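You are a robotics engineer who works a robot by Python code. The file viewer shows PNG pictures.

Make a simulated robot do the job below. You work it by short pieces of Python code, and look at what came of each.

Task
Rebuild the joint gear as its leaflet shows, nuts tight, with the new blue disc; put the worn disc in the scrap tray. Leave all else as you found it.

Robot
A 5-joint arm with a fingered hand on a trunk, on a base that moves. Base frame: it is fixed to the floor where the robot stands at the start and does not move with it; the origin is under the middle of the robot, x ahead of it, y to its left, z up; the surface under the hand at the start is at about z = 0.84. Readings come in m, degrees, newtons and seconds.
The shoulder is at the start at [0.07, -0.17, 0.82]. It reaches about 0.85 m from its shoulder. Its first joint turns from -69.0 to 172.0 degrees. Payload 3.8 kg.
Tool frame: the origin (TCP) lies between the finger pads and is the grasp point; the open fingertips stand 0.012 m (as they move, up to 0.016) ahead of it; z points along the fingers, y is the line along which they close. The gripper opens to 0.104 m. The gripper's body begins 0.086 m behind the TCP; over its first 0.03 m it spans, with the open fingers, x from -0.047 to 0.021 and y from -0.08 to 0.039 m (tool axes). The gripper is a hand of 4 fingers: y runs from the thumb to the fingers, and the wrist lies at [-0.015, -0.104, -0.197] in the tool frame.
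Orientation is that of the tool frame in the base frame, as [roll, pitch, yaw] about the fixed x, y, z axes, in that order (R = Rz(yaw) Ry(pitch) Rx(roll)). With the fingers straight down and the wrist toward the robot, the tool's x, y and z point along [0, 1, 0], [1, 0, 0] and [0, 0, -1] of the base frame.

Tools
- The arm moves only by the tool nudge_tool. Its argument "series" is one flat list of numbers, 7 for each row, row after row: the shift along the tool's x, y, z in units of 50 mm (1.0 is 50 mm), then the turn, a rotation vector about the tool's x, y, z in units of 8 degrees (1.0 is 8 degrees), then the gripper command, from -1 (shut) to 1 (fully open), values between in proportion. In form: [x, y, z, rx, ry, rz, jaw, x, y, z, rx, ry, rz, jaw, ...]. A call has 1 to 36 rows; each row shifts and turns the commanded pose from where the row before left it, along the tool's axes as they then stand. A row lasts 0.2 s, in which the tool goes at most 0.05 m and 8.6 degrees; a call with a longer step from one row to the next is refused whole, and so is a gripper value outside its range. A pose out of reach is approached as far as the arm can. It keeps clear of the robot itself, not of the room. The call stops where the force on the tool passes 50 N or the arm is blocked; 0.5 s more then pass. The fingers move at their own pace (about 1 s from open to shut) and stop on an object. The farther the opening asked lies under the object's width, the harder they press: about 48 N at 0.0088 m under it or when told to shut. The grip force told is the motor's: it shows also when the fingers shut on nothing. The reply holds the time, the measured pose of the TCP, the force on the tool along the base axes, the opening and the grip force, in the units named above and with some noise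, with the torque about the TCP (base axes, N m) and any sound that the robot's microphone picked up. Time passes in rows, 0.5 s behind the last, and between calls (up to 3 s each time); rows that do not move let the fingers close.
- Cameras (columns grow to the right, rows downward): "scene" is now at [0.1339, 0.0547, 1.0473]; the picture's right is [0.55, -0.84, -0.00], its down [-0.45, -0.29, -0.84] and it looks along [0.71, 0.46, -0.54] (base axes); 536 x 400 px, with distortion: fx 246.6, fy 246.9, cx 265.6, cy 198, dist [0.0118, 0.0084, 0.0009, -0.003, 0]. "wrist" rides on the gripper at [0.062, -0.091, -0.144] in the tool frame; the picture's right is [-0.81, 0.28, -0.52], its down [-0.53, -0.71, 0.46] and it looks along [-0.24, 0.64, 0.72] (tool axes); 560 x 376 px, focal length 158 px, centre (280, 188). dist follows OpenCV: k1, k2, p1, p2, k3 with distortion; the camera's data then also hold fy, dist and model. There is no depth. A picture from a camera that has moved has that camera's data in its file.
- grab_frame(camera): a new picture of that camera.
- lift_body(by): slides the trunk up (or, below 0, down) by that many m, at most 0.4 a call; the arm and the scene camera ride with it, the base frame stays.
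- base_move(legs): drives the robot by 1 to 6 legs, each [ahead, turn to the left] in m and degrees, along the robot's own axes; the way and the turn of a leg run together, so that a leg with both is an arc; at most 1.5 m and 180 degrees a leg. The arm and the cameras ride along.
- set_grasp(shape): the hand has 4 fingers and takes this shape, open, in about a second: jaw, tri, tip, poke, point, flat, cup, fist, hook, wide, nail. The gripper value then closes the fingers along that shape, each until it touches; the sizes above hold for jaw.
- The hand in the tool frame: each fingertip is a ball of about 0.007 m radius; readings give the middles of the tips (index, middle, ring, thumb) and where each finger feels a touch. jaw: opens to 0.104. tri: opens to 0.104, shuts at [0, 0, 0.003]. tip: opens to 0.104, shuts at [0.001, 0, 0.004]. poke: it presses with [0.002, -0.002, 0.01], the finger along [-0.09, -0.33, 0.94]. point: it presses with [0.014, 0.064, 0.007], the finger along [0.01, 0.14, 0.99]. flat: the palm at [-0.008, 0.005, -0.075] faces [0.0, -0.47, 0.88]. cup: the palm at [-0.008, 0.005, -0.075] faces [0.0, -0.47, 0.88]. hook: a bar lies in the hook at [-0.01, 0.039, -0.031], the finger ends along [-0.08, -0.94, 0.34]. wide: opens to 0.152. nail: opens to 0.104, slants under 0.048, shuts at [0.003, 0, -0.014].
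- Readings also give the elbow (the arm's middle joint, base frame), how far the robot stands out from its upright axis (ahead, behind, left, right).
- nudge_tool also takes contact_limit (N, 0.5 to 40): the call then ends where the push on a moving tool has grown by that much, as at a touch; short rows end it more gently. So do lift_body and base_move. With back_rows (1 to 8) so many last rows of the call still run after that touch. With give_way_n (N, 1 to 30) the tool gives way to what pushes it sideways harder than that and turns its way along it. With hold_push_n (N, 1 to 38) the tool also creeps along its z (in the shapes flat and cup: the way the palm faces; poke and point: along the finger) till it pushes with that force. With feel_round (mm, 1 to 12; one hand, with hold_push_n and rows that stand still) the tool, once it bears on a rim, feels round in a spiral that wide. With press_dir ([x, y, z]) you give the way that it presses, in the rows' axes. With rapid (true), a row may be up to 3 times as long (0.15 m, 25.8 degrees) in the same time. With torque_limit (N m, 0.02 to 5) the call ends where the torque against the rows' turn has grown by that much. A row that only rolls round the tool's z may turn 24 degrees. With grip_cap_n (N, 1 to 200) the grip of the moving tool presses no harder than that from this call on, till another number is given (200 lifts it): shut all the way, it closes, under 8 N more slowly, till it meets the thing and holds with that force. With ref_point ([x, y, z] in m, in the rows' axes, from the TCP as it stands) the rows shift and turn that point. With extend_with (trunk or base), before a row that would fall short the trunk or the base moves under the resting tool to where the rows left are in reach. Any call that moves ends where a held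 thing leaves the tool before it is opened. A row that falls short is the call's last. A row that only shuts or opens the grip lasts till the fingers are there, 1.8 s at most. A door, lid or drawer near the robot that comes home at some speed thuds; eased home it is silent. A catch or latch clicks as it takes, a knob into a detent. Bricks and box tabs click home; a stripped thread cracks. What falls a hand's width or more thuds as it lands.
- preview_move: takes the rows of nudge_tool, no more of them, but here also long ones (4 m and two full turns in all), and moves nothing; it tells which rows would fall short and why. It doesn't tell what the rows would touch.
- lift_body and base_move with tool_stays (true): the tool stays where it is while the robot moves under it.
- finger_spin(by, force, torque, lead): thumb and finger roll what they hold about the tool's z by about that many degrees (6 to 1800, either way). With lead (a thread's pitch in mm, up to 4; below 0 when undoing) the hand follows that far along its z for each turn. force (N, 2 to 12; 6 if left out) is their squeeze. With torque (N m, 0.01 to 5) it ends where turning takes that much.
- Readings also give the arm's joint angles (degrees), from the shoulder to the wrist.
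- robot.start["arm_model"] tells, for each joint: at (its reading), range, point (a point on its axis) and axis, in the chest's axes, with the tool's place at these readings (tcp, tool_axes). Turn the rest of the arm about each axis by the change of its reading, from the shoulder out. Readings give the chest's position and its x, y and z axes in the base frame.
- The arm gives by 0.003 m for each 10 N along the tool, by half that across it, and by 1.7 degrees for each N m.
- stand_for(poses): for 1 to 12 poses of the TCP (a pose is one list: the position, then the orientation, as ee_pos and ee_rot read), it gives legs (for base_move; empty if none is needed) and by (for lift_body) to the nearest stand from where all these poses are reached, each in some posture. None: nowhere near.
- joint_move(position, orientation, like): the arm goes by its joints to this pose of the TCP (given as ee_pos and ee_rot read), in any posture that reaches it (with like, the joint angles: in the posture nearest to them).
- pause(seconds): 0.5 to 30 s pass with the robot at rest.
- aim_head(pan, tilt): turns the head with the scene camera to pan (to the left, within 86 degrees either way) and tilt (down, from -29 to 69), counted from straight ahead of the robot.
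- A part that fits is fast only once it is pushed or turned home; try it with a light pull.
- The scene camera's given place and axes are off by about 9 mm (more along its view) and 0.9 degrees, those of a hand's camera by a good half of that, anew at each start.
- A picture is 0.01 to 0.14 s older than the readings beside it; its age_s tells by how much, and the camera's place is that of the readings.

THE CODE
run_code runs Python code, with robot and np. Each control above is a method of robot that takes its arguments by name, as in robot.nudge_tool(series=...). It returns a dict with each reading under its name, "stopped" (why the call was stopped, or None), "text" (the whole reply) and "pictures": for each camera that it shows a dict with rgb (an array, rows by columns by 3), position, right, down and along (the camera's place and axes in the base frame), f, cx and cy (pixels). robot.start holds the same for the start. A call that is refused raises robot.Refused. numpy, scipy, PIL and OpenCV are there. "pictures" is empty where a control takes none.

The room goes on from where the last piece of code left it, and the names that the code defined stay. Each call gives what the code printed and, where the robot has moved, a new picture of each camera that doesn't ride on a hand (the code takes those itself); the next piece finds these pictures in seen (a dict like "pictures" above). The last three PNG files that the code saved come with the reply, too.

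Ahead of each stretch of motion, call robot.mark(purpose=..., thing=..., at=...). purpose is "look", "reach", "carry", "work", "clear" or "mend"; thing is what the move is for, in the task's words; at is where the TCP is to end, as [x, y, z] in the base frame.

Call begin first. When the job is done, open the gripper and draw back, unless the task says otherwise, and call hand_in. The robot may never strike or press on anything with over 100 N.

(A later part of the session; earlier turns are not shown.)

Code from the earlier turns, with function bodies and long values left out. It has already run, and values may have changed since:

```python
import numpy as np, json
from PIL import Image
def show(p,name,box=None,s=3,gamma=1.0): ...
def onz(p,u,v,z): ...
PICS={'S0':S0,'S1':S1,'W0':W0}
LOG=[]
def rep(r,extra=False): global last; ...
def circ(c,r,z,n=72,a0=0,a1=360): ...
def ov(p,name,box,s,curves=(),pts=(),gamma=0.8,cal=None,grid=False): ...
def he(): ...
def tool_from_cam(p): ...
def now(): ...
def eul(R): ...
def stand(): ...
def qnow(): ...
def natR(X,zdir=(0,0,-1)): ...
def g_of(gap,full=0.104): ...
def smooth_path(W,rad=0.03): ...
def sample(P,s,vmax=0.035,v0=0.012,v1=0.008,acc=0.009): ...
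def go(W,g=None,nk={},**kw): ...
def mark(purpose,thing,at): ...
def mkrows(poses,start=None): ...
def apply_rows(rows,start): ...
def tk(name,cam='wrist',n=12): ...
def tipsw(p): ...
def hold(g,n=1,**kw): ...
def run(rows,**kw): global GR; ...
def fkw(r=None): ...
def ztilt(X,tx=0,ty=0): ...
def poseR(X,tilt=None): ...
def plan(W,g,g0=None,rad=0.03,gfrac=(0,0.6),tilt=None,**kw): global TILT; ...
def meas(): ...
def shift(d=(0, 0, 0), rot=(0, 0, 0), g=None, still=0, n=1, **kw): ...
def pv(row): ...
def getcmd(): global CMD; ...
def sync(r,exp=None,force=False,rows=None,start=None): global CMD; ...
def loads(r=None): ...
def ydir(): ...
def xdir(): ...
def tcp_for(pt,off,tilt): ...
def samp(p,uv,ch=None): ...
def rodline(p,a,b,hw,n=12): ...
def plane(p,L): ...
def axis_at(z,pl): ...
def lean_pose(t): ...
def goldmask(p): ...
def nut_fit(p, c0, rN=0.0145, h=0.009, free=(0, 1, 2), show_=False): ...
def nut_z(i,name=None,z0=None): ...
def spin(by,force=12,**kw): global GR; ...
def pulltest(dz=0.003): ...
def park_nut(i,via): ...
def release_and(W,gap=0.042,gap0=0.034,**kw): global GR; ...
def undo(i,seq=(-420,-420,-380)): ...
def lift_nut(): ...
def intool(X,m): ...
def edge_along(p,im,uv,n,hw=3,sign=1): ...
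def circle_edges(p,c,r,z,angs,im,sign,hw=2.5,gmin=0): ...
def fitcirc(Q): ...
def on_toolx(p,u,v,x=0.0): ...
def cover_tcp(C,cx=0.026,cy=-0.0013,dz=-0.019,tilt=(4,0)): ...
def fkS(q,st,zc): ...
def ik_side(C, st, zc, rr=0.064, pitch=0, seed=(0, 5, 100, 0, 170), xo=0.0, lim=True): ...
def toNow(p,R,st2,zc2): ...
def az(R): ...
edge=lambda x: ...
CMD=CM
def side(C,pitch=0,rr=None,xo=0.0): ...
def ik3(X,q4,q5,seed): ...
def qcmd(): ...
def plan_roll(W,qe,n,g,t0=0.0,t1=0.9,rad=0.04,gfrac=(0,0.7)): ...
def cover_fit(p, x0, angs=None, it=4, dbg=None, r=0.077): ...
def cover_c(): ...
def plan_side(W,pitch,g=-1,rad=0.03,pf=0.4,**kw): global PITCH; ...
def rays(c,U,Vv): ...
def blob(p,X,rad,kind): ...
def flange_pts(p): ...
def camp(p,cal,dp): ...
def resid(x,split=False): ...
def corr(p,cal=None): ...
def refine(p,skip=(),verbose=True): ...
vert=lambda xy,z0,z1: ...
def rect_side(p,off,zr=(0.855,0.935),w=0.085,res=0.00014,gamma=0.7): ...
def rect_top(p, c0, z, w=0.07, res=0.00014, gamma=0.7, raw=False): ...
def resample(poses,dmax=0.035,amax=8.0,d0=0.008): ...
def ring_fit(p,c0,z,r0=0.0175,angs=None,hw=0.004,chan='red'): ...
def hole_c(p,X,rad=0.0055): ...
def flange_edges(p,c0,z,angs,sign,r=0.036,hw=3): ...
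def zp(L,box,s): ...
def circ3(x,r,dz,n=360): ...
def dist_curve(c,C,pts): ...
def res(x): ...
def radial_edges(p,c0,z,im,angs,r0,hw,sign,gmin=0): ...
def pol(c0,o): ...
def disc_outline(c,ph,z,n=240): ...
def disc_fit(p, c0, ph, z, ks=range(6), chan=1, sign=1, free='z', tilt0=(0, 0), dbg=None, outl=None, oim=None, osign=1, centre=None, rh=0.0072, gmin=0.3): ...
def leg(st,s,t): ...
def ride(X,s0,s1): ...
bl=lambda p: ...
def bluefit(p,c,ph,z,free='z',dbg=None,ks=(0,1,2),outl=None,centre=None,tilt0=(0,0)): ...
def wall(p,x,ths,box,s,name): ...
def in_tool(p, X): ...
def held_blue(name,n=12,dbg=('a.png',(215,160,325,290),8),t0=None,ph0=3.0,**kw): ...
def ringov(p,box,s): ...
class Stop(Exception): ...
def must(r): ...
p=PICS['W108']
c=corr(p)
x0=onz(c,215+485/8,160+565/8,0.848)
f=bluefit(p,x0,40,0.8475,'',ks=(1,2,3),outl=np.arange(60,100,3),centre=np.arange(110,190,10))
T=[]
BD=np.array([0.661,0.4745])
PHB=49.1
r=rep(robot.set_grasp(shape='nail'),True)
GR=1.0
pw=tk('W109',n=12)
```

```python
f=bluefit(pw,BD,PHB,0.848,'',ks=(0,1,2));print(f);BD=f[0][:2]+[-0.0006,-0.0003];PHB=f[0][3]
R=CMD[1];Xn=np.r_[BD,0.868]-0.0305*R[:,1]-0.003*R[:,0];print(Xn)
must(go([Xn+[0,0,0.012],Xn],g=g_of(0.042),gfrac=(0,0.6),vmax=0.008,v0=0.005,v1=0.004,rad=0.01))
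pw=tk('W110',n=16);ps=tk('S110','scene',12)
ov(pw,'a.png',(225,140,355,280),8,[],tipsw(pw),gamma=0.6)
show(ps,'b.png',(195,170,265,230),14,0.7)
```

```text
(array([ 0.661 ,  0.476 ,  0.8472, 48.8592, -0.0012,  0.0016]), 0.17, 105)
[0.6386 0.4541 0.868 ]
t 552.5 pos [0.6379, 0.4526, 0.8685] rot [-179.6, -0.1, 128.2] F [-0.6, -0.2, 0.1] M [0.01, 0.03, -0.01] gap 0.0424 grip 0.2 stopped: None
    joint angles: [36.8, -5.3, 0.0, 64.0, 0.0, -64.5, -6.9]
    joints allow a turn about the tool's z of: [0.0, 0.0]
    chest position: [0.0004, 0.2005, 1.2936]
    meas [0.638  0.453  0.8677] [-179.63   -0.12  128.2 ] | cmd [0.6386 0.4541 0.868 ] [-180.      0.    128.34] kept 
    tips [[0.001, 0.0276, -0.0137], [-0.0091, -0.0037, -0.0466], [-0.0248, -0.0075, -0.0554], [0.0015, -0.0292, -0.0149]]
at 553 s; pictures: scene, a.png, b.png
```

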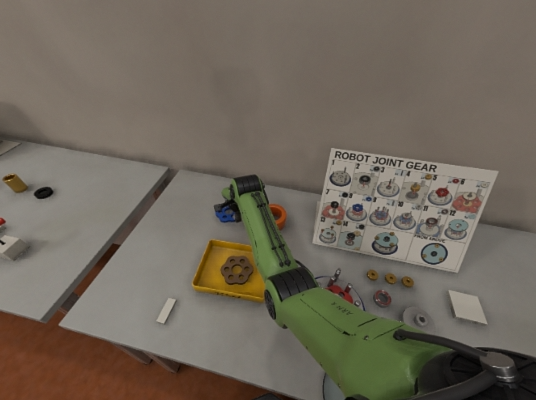

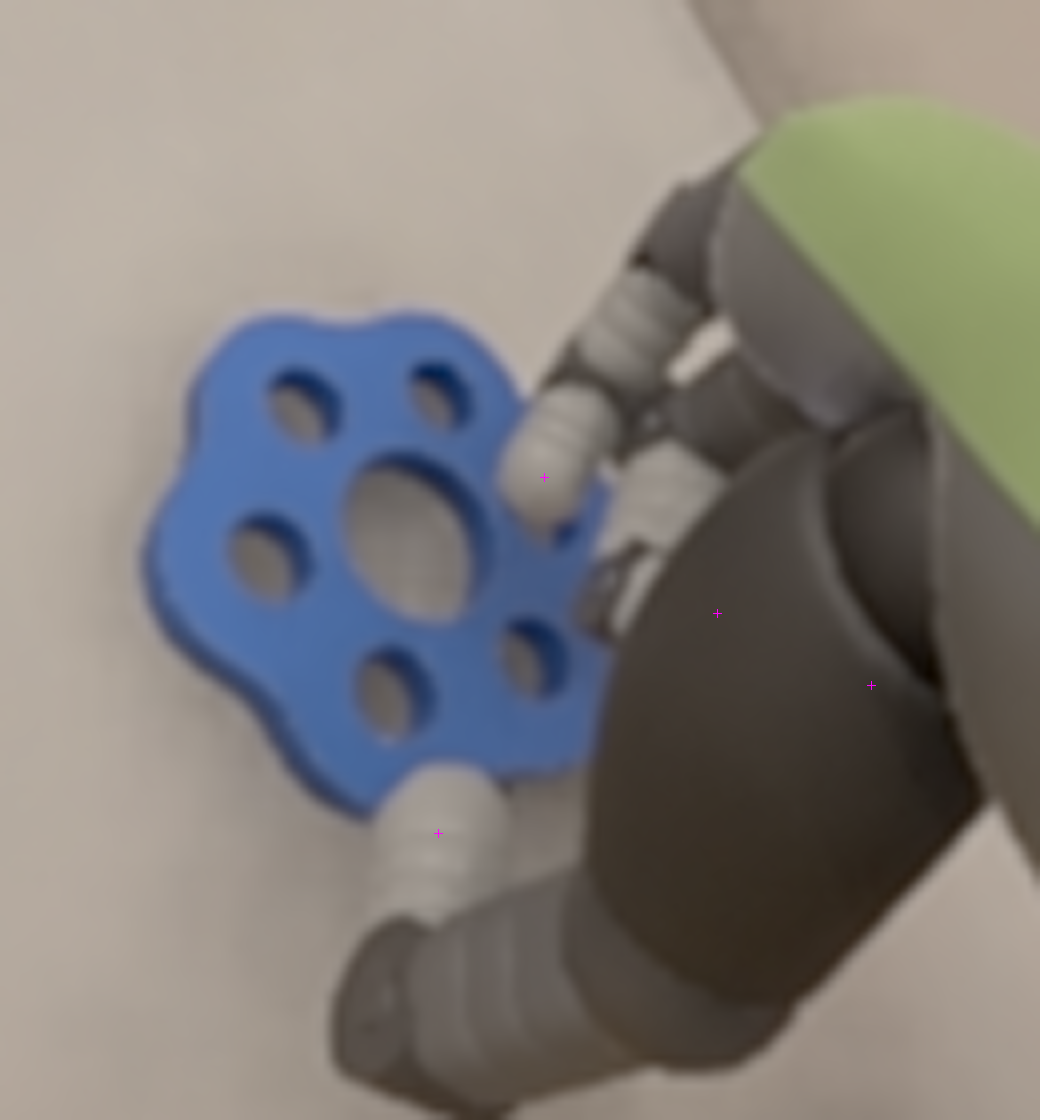

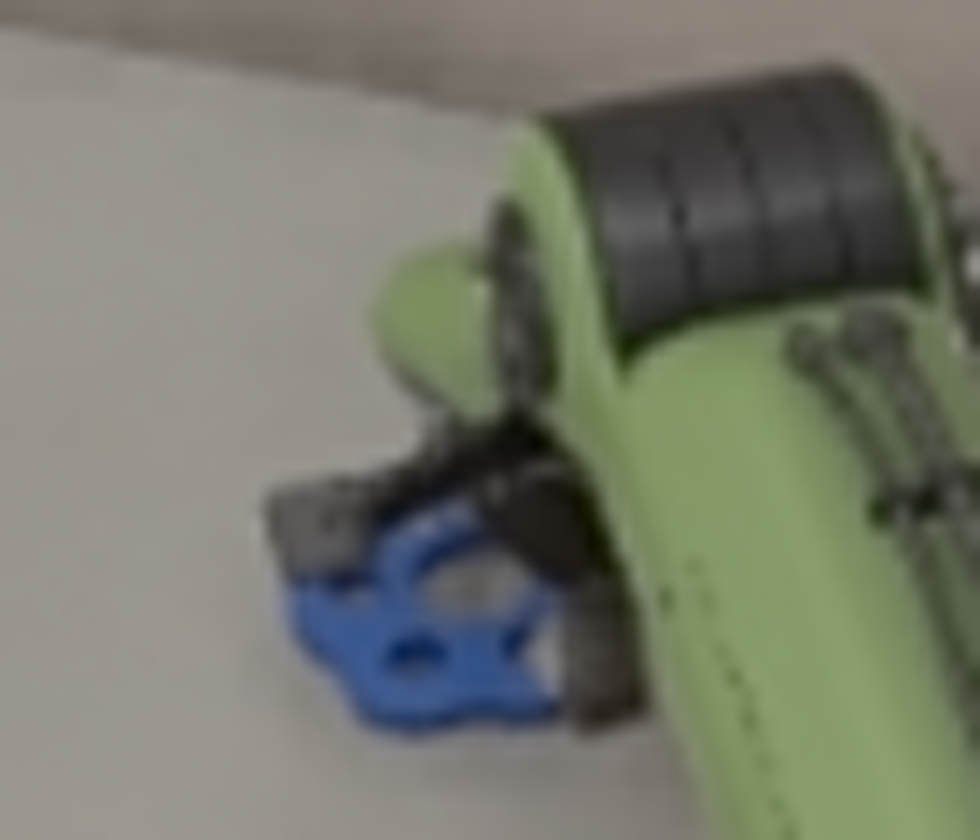

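```python
import inspect
W111=tk('W111');S111=tk('S111','scene')
show(W111,'a.png',s=2.5,gamma=0.8);show(S111,'b.png',s=2.5,gamma=0.8)
print(CMD[0],eul(CMD[1]),BD,PHB)
```

```text
[0.6386 0.4541 0.868 ] [-180.        0.      128.3362] [0.6604 0.4757] 48.8592
at 553 s; pictures: a.png, b.png
```

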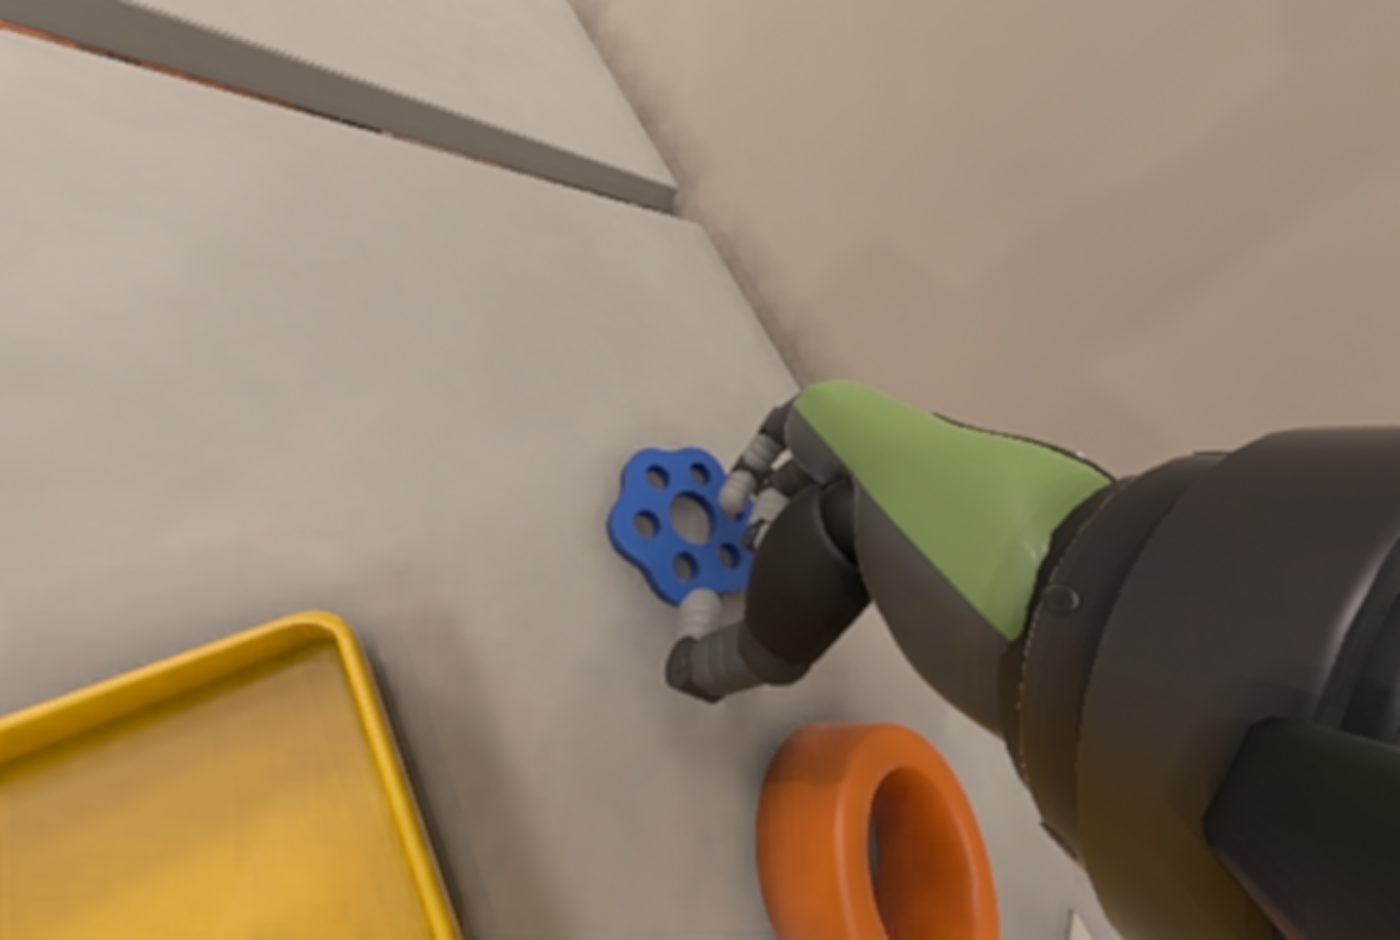

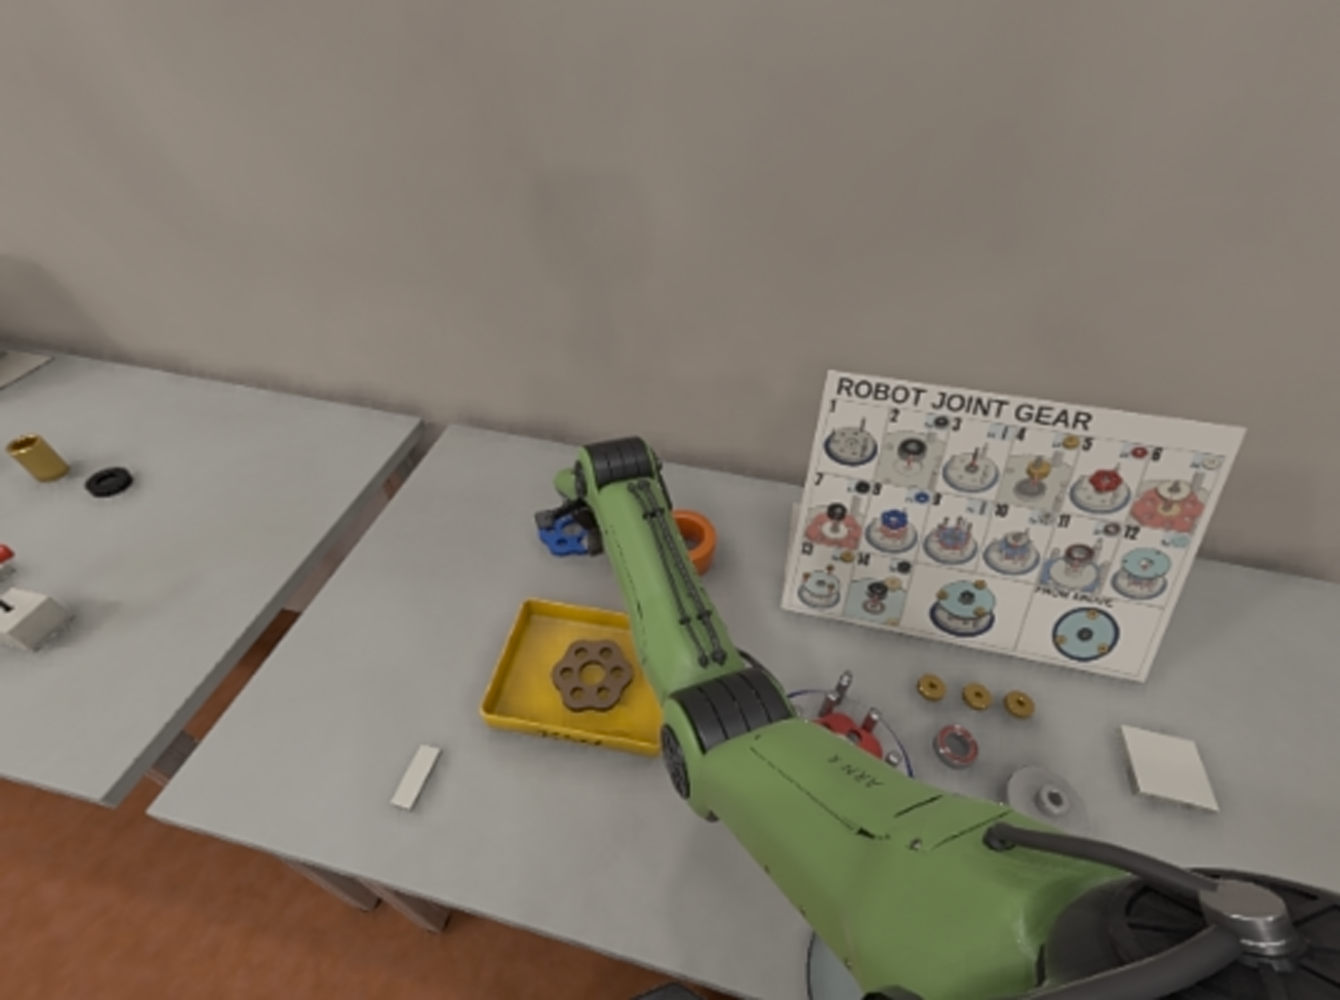

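```python
T=tipsw(W111);print(np.round(T,4))
ov(W111,'a.png',(230,140,350,300),8,curves=[disc_outline(BD,PHB,0.85),circ(np.r_[BD,0.85],0.015)] if False else [disc_outline(BD,PHB,0.85)],pts=T,gamma=0.6)
show(S111,'b.png',box=(190,165,290,245),s=10,gamma=0.7)
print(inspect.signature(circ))
```

```text
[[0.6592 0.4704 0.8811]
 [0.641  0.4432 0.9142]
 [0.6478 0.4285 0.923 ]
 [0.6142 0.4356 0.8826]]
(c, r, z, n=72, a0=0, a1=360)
at 553 s; pictures: a.png, b.png
```

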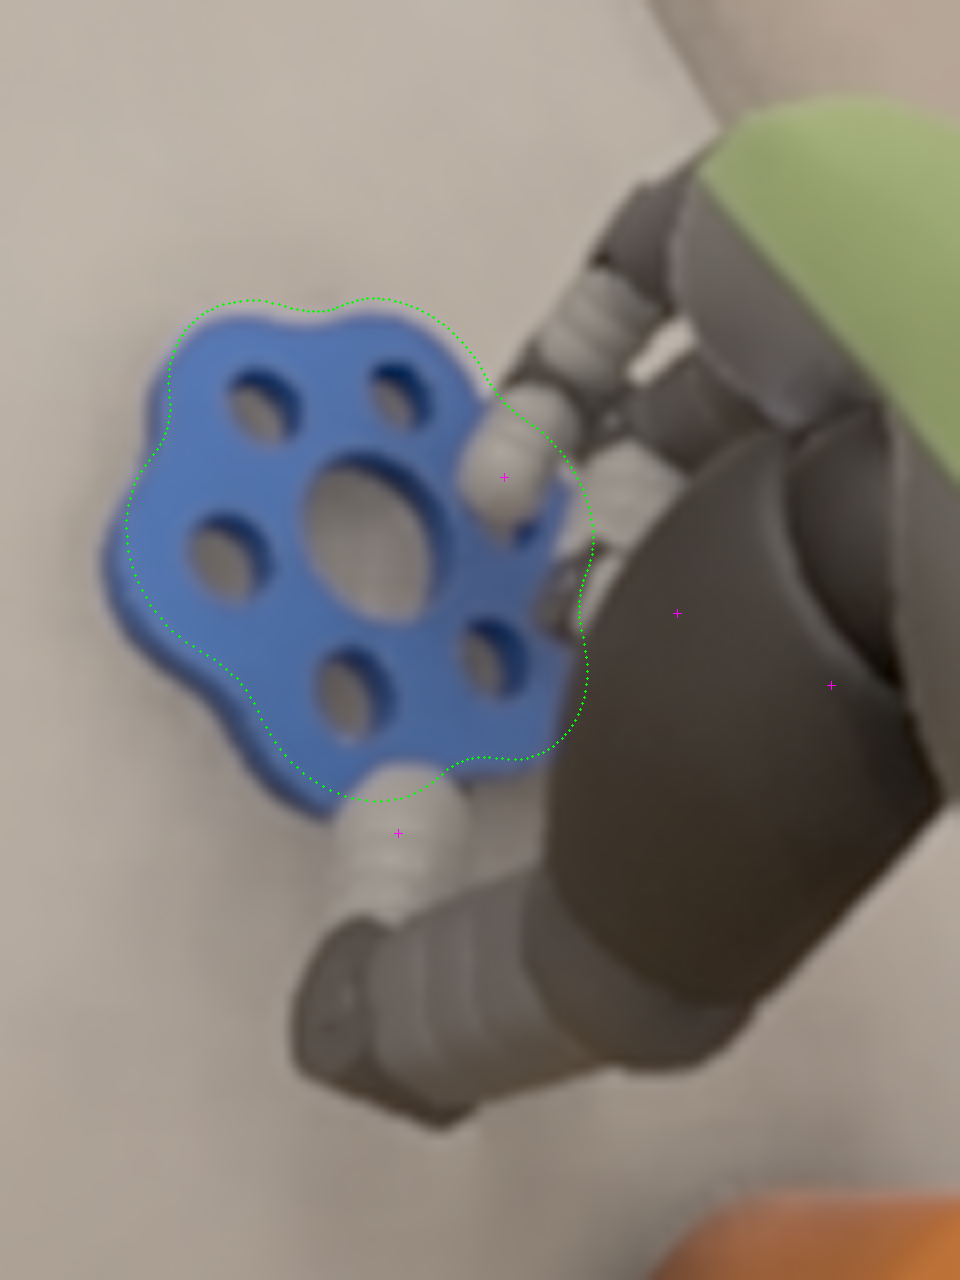

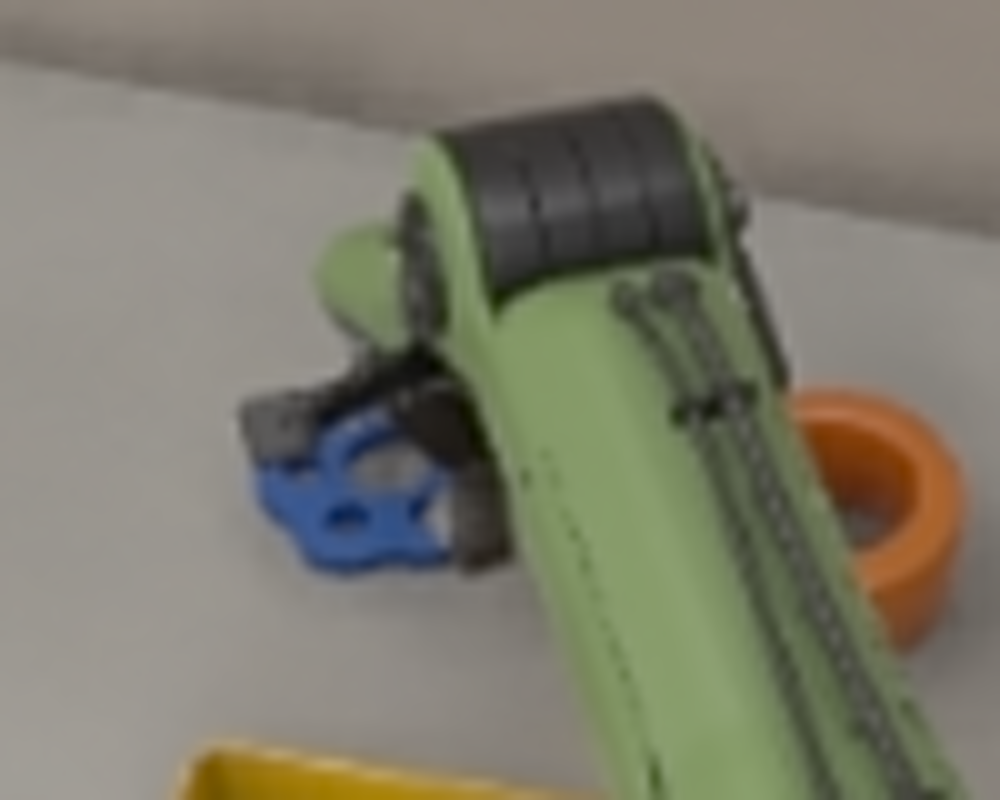

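```python
f=bluefit(W111,np.array([0.6604-0.001,0.4757+0.001]),PHB,0.8485,'',dbg=('a.png',(230,165,320,255),10))
print(f)
for uv in [(505,478),(535,410),(560,380),(590,320),(398,833),(385,925),(345,1010)]:
    u=(np.array(uv)+.5)/8-.5+[230,140]
    try: print(uv,on_toolx(W111,u,0.002))
    except Exception as e: print(e)
```

```text
(array([ 0.6604,  0.4749,  0.8469, 48.8833, -0.0008,  0.0017]), 0.23, 105)
setting an array element with a sequence. The requested array has an inhomogeneous shape after 3 dimensions. The detected shape was (1, 1, 2) + inhomogeneous part.
setting an array element with a sequence. The requested array has an inhomogeneous shape after 3 dimensions. The detected shape was (1, 1, 2) + inhomogeneous part.
setting an array element with a sequence. The requested array has an inhomogeneous shape after 3 dimensions. The detected shape was (1, 1, 2) + inhomogeneous part.
setting an array element with a sequence. The requested array has an inhomogeneous shape after 3 dimensions. The detected shape was (1, 1, 2) + inhomogeneous part.
setting an array element with a sequence. The requested array has an inhomogeneous shape after 3 dimensions. The detected shape was (1, 1, 2) + inhomogeneous part.
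setting an array element with a sequence. The requested array has an inhomogeneous shape after 3 dimensions. The detected shape was (1, 1, 2) + inhomogeneous part.
setting an array element with a sequence. The requested array has an inhomogeneous shape after 3 dimensions. The detected shape was (1, 1, 2) + inhomogeneous part.
at 553 s; pictures: a.png
```

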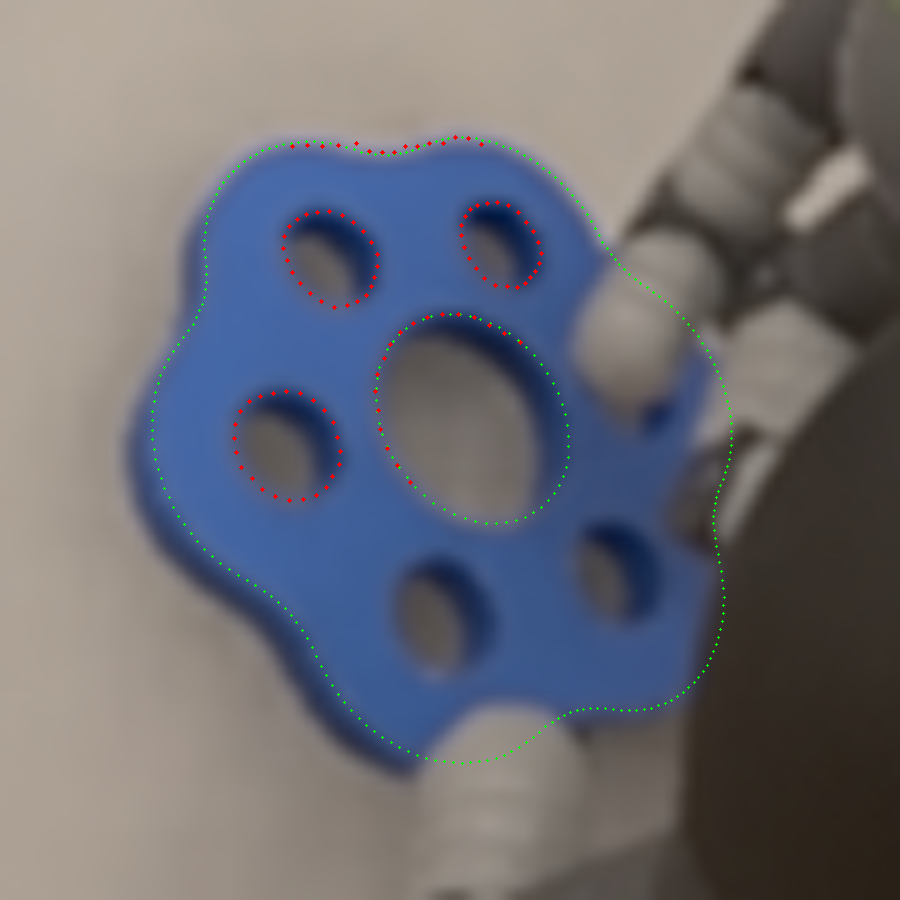

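```python
x=f[0];t=in_tool(W111,x[:3]);print('disc in tool',t)
o=in_tool(W111,corr(W111)['position'])
for zt in (CMD[0][2]-0.85,CMD[0][2]-0.848): print(zt,o+(t-o)*(zt-o[2])/(t[2]-o[2]))
for uv in [(505,478),(535,410),(560,380),(590,320),(398,833),(385,925),(345,1010)]:
    u=(np.array(uv)+.5)/8-.5+[230,140]
    print(uv,on_toolx(W111,u[0],u[1],0.0015),on_toolx(W111,u[0],u[1],0.004))
```

```text
disc in tool [0.0037 0.0316 0.0205]
0.017999999998747462 [0.0046 0.0298 0.018 ]
0.019999999998747464 [0.0039 0.0312 0.02  ]
(505, 478) [ 0.0015  0.0263 -0.0151] [ 0.004   0.0219 -0.0202]
(535, 410) [ 0.0015  0.0382 -0.0183] [ 0.004   0.0333 -0.0233]
(560, 380) [ 0.0015  0.0413 -0.0235] [ 0.004   0.0362 -0.0283]
(590, 320) [ 0.0015  0.0515 -0.0277] [ 0.004   0.0461 -0.0323]
(398, 833) [ 0.0015 -0.0291 -0.0149] [ 0.004  -0.0314 -0.02  ]
(385, 925) [ 0.0015 -0.0407 -0.0184] [ 0.004  -0.0426 -0.0234]
(345, 1010) [ 0.0015 -0.0495 -0.0148] [ 0.004 -0.051 -0.02 ]
at 553 s; pictures: none, as the robot has not moved
```

```python
R=CMD[1];P=CMD[0]+0.0016*R[:,0]
mark('reach','new blue disc',[P[0],P[1],0.834])
r=must(go([[P[0],P[1],0.848]],g_of(0.038),vmax=0.015))
r=shift((0,0,-0.017),n=6,contact_limit=3)
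loads()
W112=tk('W112');show(W112,'a.png',box=(215,140,345,300),s=7,gamma=0.6)
```

```text
t 553.4 pos [0.6375, 0.4567, 0.8488] rot [-179.6, -0.1, 128.3] F [-0.1, 0.5, 0.1] M [0.01, 0.0, 0.0] gap 0.0372 grip 0.1 stopped: None
    joint angles: [36.6, -5.4, 0.0, 60.4, 0.0, -60.7, -7.0]
    joints allow a turn about the tool's z of: [0.0, 0.0]
    chest position: [0.0003, 0.2005, 1.2936]
    meas [0.637  0.4561 0.8481] [-179.68   -0.12  128.31] | cmd [0.6377 0.4554 0.848 ] [180.     0.   128.36] kept 
    tips [[0.0024, 0.0254, -0.0138], [-0.0091, -0.0037, -0.0466], [-0.0252, -0.0077, -0.0566], [0.0009, -0.0265, -0.0147]]
t 555.2 pos [0.6365, 0.4541, 0.8378] rot [179.9, 0.1, 128.2] F [0.4, 0.5, -0.9] M [0.01, -0.02, -0.03] gap 0.0376 grip 0.0 stopped: stopped in row 6: the force on the tool changed by as much as was asked; the commanded pose now lies on the row's line, as far along as the tool got
    joint angles: [36.3, -5.3, 0.0, 58.6, 0.0, -58.3, -7.0]
    joints allow a turn about the tool's z of: [0.0, 0.0]
    chest position: [-0.0, 0.2003, 1.2936]
    stopped in row 6: the force on the tool changed by as much as was asked; the commanded pose now lies on the row's line, as far along as the tool got
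    meas [0.6365 0.4545 0.8371] [179.99  -0.02 128.23] | cmd [0.6372 0.4548 0.837 ] [-179.82    0.04  128.33] read 
    tips [[0.0023, 0.0255, -0.0139], [-0.0091, -0.0037, -0.0466], [-0.0252, -0.0077, -0.0566], [0.0009, -0.0265, -0.0147]]
    tool F [0.14 0.63 0.9 ] tool M [-0.022 -0.004  0.03 ]
at 555 s; pictures: scene, a.png
```

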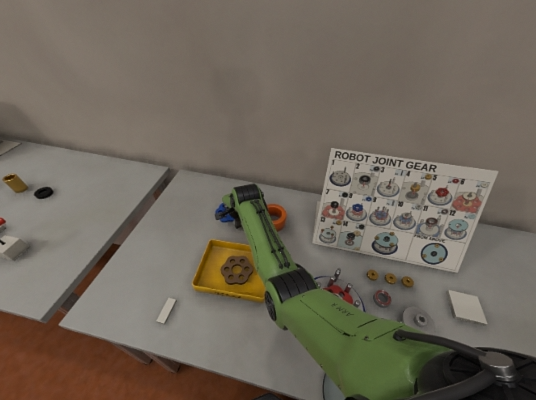

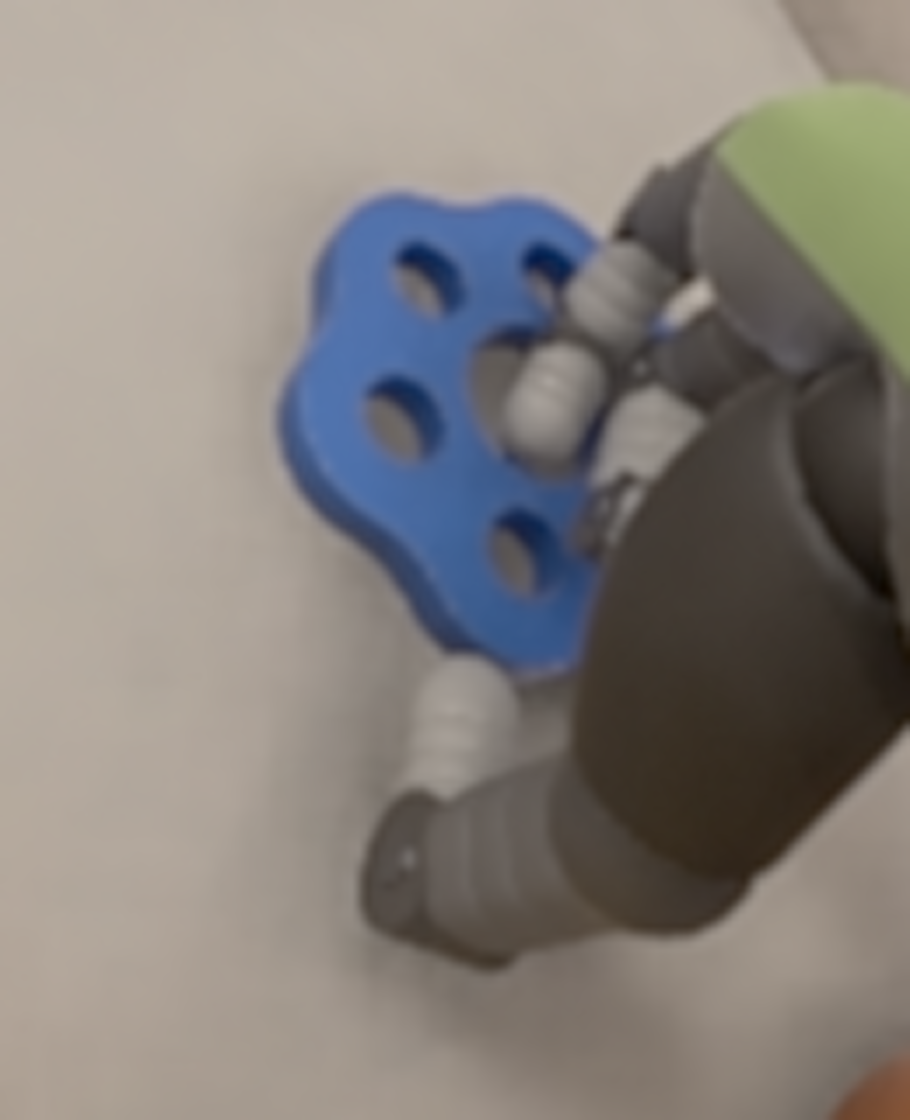

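```python
r=hold(GR,4,hold_push_n=4)
print(r['text'])
W113=tk('W113');show(W113,'a.png',box=(215,140,345,300),s=7,gamma=0.6)
```

```text
t 556.2 pos [0.6365, 0.4541, 0.8333] rot [179.9, 0.1, 128.3] F [-0.4, -0.4, 2.3] M [0.02, -0.03, -0.01] gap 0.0373 grip 0.0 stopped: None
    mean force: [-0.97, -0.48, 2.3]
    touch: [[0.0051, 0.0221, -0.0065], -, -, -]
    joint angles: [36.2, -5.3, 0.0, 58.2, 0.0, -57.7, -7.1]
    joints allow a turn about the tool's z of: [0.0, 0.0]
    chest position: [0.0005, 0.2005, 1.2936]
    meas [0.6366 0.4547 0.8337] [179.93   0.03 128.27] | cmd [0.6369 0.4547 0.834 ] [-179.83    0.03  128.32] read 
    tips [[0.0006, 0.0264, -0.0138], [-0.0091, -0.0037, -0.0466], [-0.0252, -0.0077, -0.0566], [0.0009, -0.0265, -0.0147]]
clock: 556.2
ee_pos: [0.6365, 0.4541, 0.8333]
ee_rot: [179.9, 0.1, 128.3]
wrist_force: [-0.4, -0.4, 2.3]
mean force: [-0.97, -0.48, 2.3]
moment: [0.02, -0.03, -0.01]
finger_gap: 0.0373
grasp_force: 0.0
shape: nail
fingertips: [[0.0006, 0.0264, -0.0138], [-0.0091, -0.0037, -0.0466], [-0.0252, -0.0077, -0.0566], [0.0009, -0.0265, -0.0147]]
touch: [[0.0051, 0.0221, -0.0065], -, -, -]
joint angles: [36.2, -5.3, 0.0, 58.2, 0.0, -57.7, -7.1]
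elbow: [0.3281, 0.2249, 1.0393]
joints allow a turn about the tool's z of: [0.0, 0.0]
trunk travel left (down, up): [-0.746, 0.194]
robot x, y, heading: [-0.0005, 0.2046, 29.3]
stands out: [0.744, 0.272, 0.309, 0.309]
chest position: [0.0005, 0.2005, 1.2936]
chest axes: [[0.8706, 0.492, -0.0002], [-0.492, 0.8706, 0.0001], [0.0002, 0.0, 1.0]]
head pan, tilt: [-18.0, 45.1]
at 556 s; pictures: scene, a.png
```

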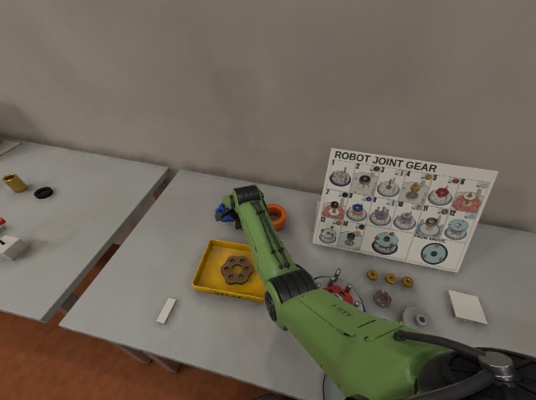

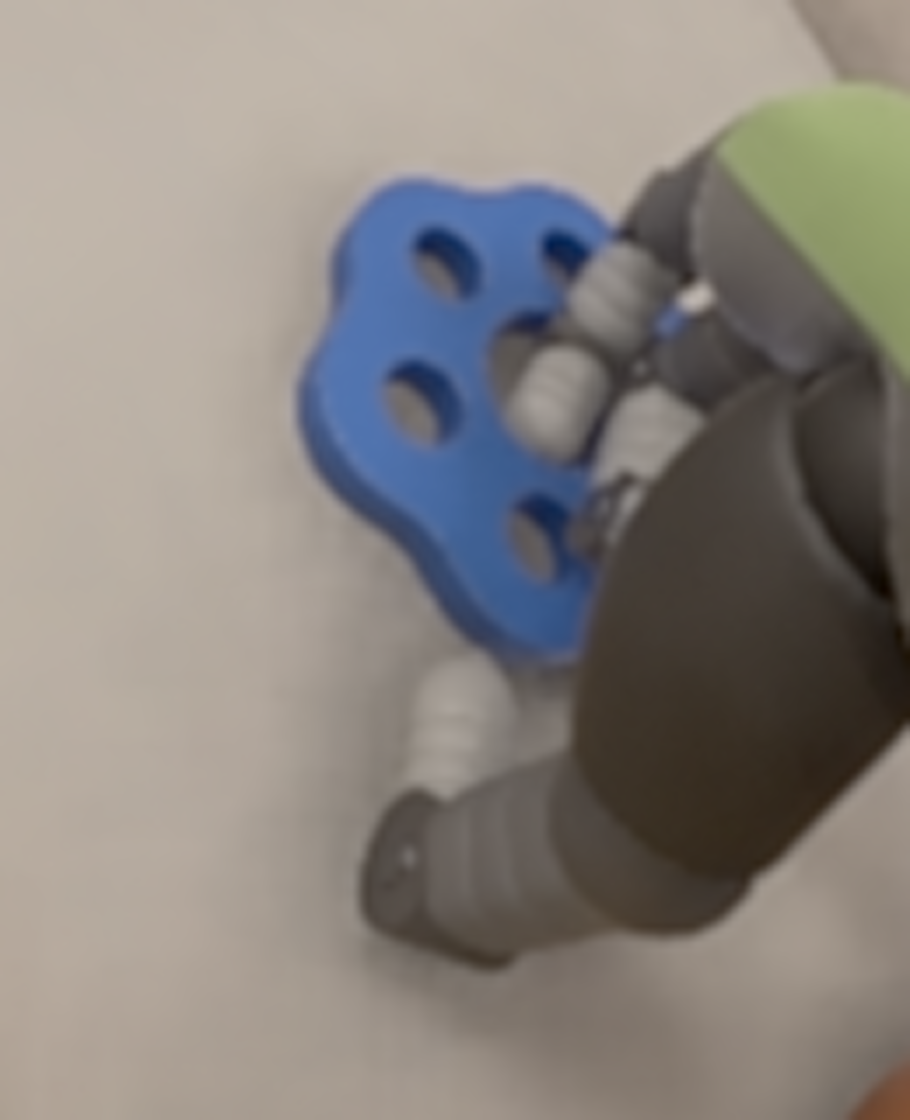

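```python
r=hold(-1,2,hold_push_n=3,grip_cap_n=7)
print(r['text'])
W114=tk('W114');show(W114,'a.png',box=(215,140,345,300),s=7,gamma=0.6)
a,R=tool_from_cam(W114);X=a+R@np.array([0.003,0.030,-0.0145])
f=bluefit(W114,X,49,X[2],'zt',dbg=('b.png',(240,150,330,250),10),ks=(1,2));print(f,in_tool(W114,f[0][:3]))
```

```text
t 557.9 pos [0.6371, 0.4548, 0.8327] rot [179.8, 0.1, 128.2] F [-0.9, -0.9, 4.6] M [0.0, 0.0, -0.02] gap 0.0263 grip 6.8 stopped: None
    mean force: [-0.92, -0.56, 3.39]
    touch: [[-0.0001, 0.0155, -0.0085], -, -, [0.0004, -0.0159, -0.0109]]
    joint angles: [36.3, -5.3, 0.0, 57.7, 0.0, -57.3, -7.0]
    joints allow a turn about the tool's z of: [0.0, 0.0]
    chest position: [0.0014, 0.2002, 1.2939]
    meas [0.6374 0.4551 0.8327] [179.89   0.02 128.21] | cmd [0.6369 0.4547 0.831 ] [-179.83    0.02  128.33] read 
    tips [[0.001, 0.0199, -0.0134], [-0.0094, -0.0035, -0.0564], [-0.025, -0.0066, -0.065], [0.0019, -0.0218, -0.0153]]
clock: 557.9
ee_pos: [0.6371, 0.4548, 0.8327]
ee_rot: [179.8, 0.1, 128.2]
wrist_force: [-0.9, -0.9, 4.6]
mean force: [-0.92, -0.56, 3.39]
moment: [0.0, 0.0, -0.02]
finger_gap: 0.0263
grasp_force: 6.8
shape: nail
fingertips: [[0.001, 0.0199, -0.0134], [-0.0094, -0.0035, -0.0564], [-0.025, -0.0066, -0.065], [0.0019, -0.0218, -0.0153]]
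touch: [[-0.0001, 0.0155, -0.0085], -, -, [0.0004, -0.0159, -0.0109]]
joint angles: [36.3, -5.3, 0.0, 57.7, 0.0, -57.3, -7.0]
elbow: [0.3246, 0.2227, 1.0383]
joints allow a turn about the tool's z of: [0.0, 0.0]
trunk travel left (down, up): [-0.746, 0.194]
robot x, y, heading: [-0.0006, 0.2046, 29.3]
stands out: [0.74, 0.272, 0.309, 0.309]
chest position: [0.0014, 0.2002, 1.2939]
chest axes: [[0.8706, 0.4919, 0.0007], [-0.4919, 0.8706, 0.0], [-0.0006, -0.0003, 1.0]]
head pan, tilt: [-18.0, 45.1]
(array([ 0.6607,  0.4746,  0.8467, 48.3104,  0.0736,  0.1859]), 0.27, 79) [ 0.0009  0.0312 -0.0142]
at 558 s; pictures: scene, a.png, b.png
```

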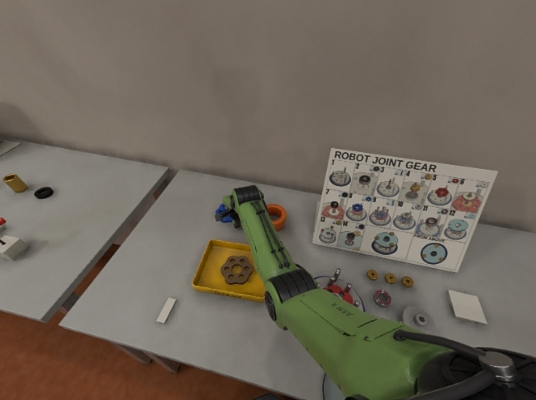

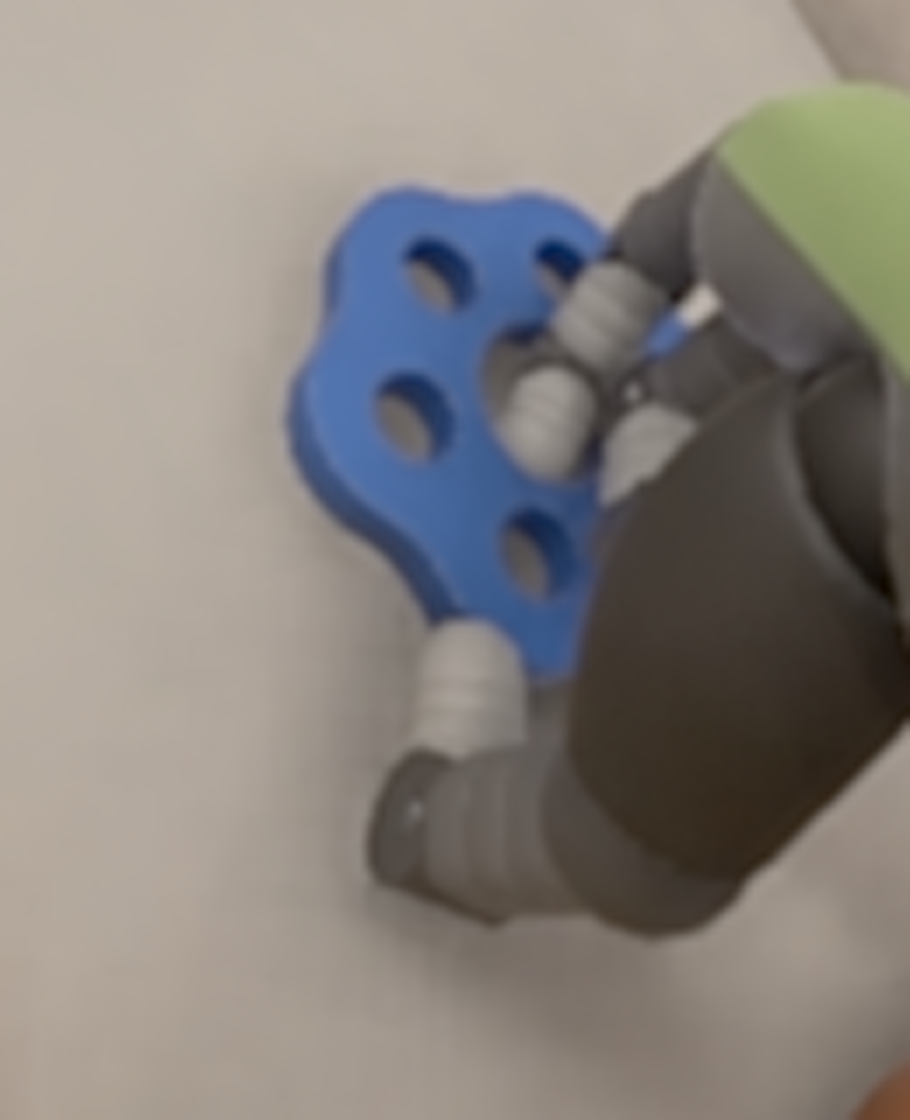

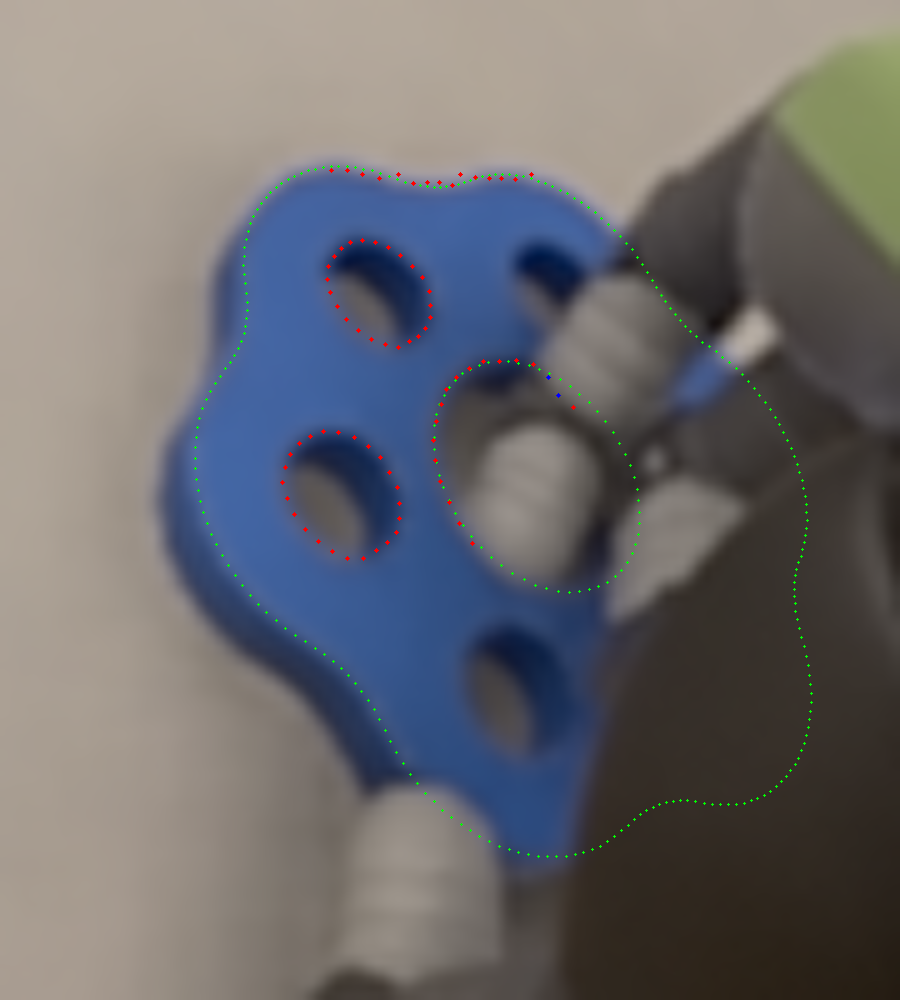

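```python
mark('carry','new blue disc',[CMD[0][0],CMD[0][1],0.853])
r=go([[CMD[0][0],CMD[0][1],0.853]],-1,vmax=0.006)
print(r['text'])
W115=tk('W115');show(W115,'a.png',box=(215,140,345,300),s=7,gamma=0.6)
a,R=tool_from_cam(W115);X=a+R@np.array([0.001,0.031,-0.0142])
f=bluefit(W115,X,48.3,X[2],'zt',dbg=('b.png',(240,150,330,250),10),ks=(1,2));print(f,in_tool(W115,f[0][:3]))
```

```text
t 559.1 pos [0.6376, 0.4538, 0.8535] rot [-179.8, -0.1, 128.3] F [0.3, -0.6, -1.8] M [0.0, 0.01, 0.01] gap 0.0259 grip 6.9 stopped: None
    touch: [[-0.0005, 0.0154, -0.0098], -, -, [-0.0003, -0.0158, -0.0108]]
    joint angles: [36.4, -5.4, 0.0, 61.7, 0.0, -61.6, -7.0]
    joints allow a turn about the tool's z of: [0.0, 0.0]
    chest position: [0.001, 0.1998, 1.2937]
    meas [0.6373 0.4545 0.8528] [-179.84   -0.15  128.3 ] | cmd [0.6369 0.4547 0.853 ] [180.     0.   128.53] kept 
    tips [[0.001, 0.0199, -0.0134], [-0.0087, -0.0021, -0.0582], [-0.0252, -0.0045, -0.0644], [0.0019, -0.0218, -0.0153]]
clock: 559.1
ee_pos: [0.6376, 0.4538, 0.8535]
ee_rot: [-179.8, -0.1, 128.3]
wrist_force: [0.3, -0.6, -1.8]
moment: [0.0, 0.01, 0.01]
finger_gap: 0.0259
grasp_force: 6.9
shape: nail
fingertips: [[0.001, 0.0199, -0.0134], [-0.0087, -0.0021, -0.0582], [-0.0252, -0.0045, -0.0644], [0.0019, -0.0218, -0.0153]]
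touch: [[-0.0005, 0.0154, -0.0098], -, -, [-0.0003, -0.0158, -0.0108]]
joint angles: [36.4, -5.4, 0.0, 61.7, 0.0, -61.6, -7.0]
elbow: [0.3252, 0.2267, 1.0371]
joints allow a turn about the tool's z of: [0.0, 0.0]
trunk travel left (down, up): [-0.746, 0.194]
robot x, y, heading: [-0.0005, 0.2046, 29.3]
stands out: [0.74, 0.272, 0.309, 0.309]
chest position: [0.001, 0.1998, 1.2937]
chest axes: [[0.8706, 0.492, -0.0002], [-0.492, 0.8706, 0.0001], [0.0002, 0.0, 1.0]]
head pan, tilt: [-18.0, 45.1]
(array([ 0.6607,  0.4748,  0.8658, 48.0265, -2.6007,  0.9933]), 0.27, 80) [ 0.001   0.0312 -0.0138]
at 559 s; pictures: scene, a.png, b.png
```

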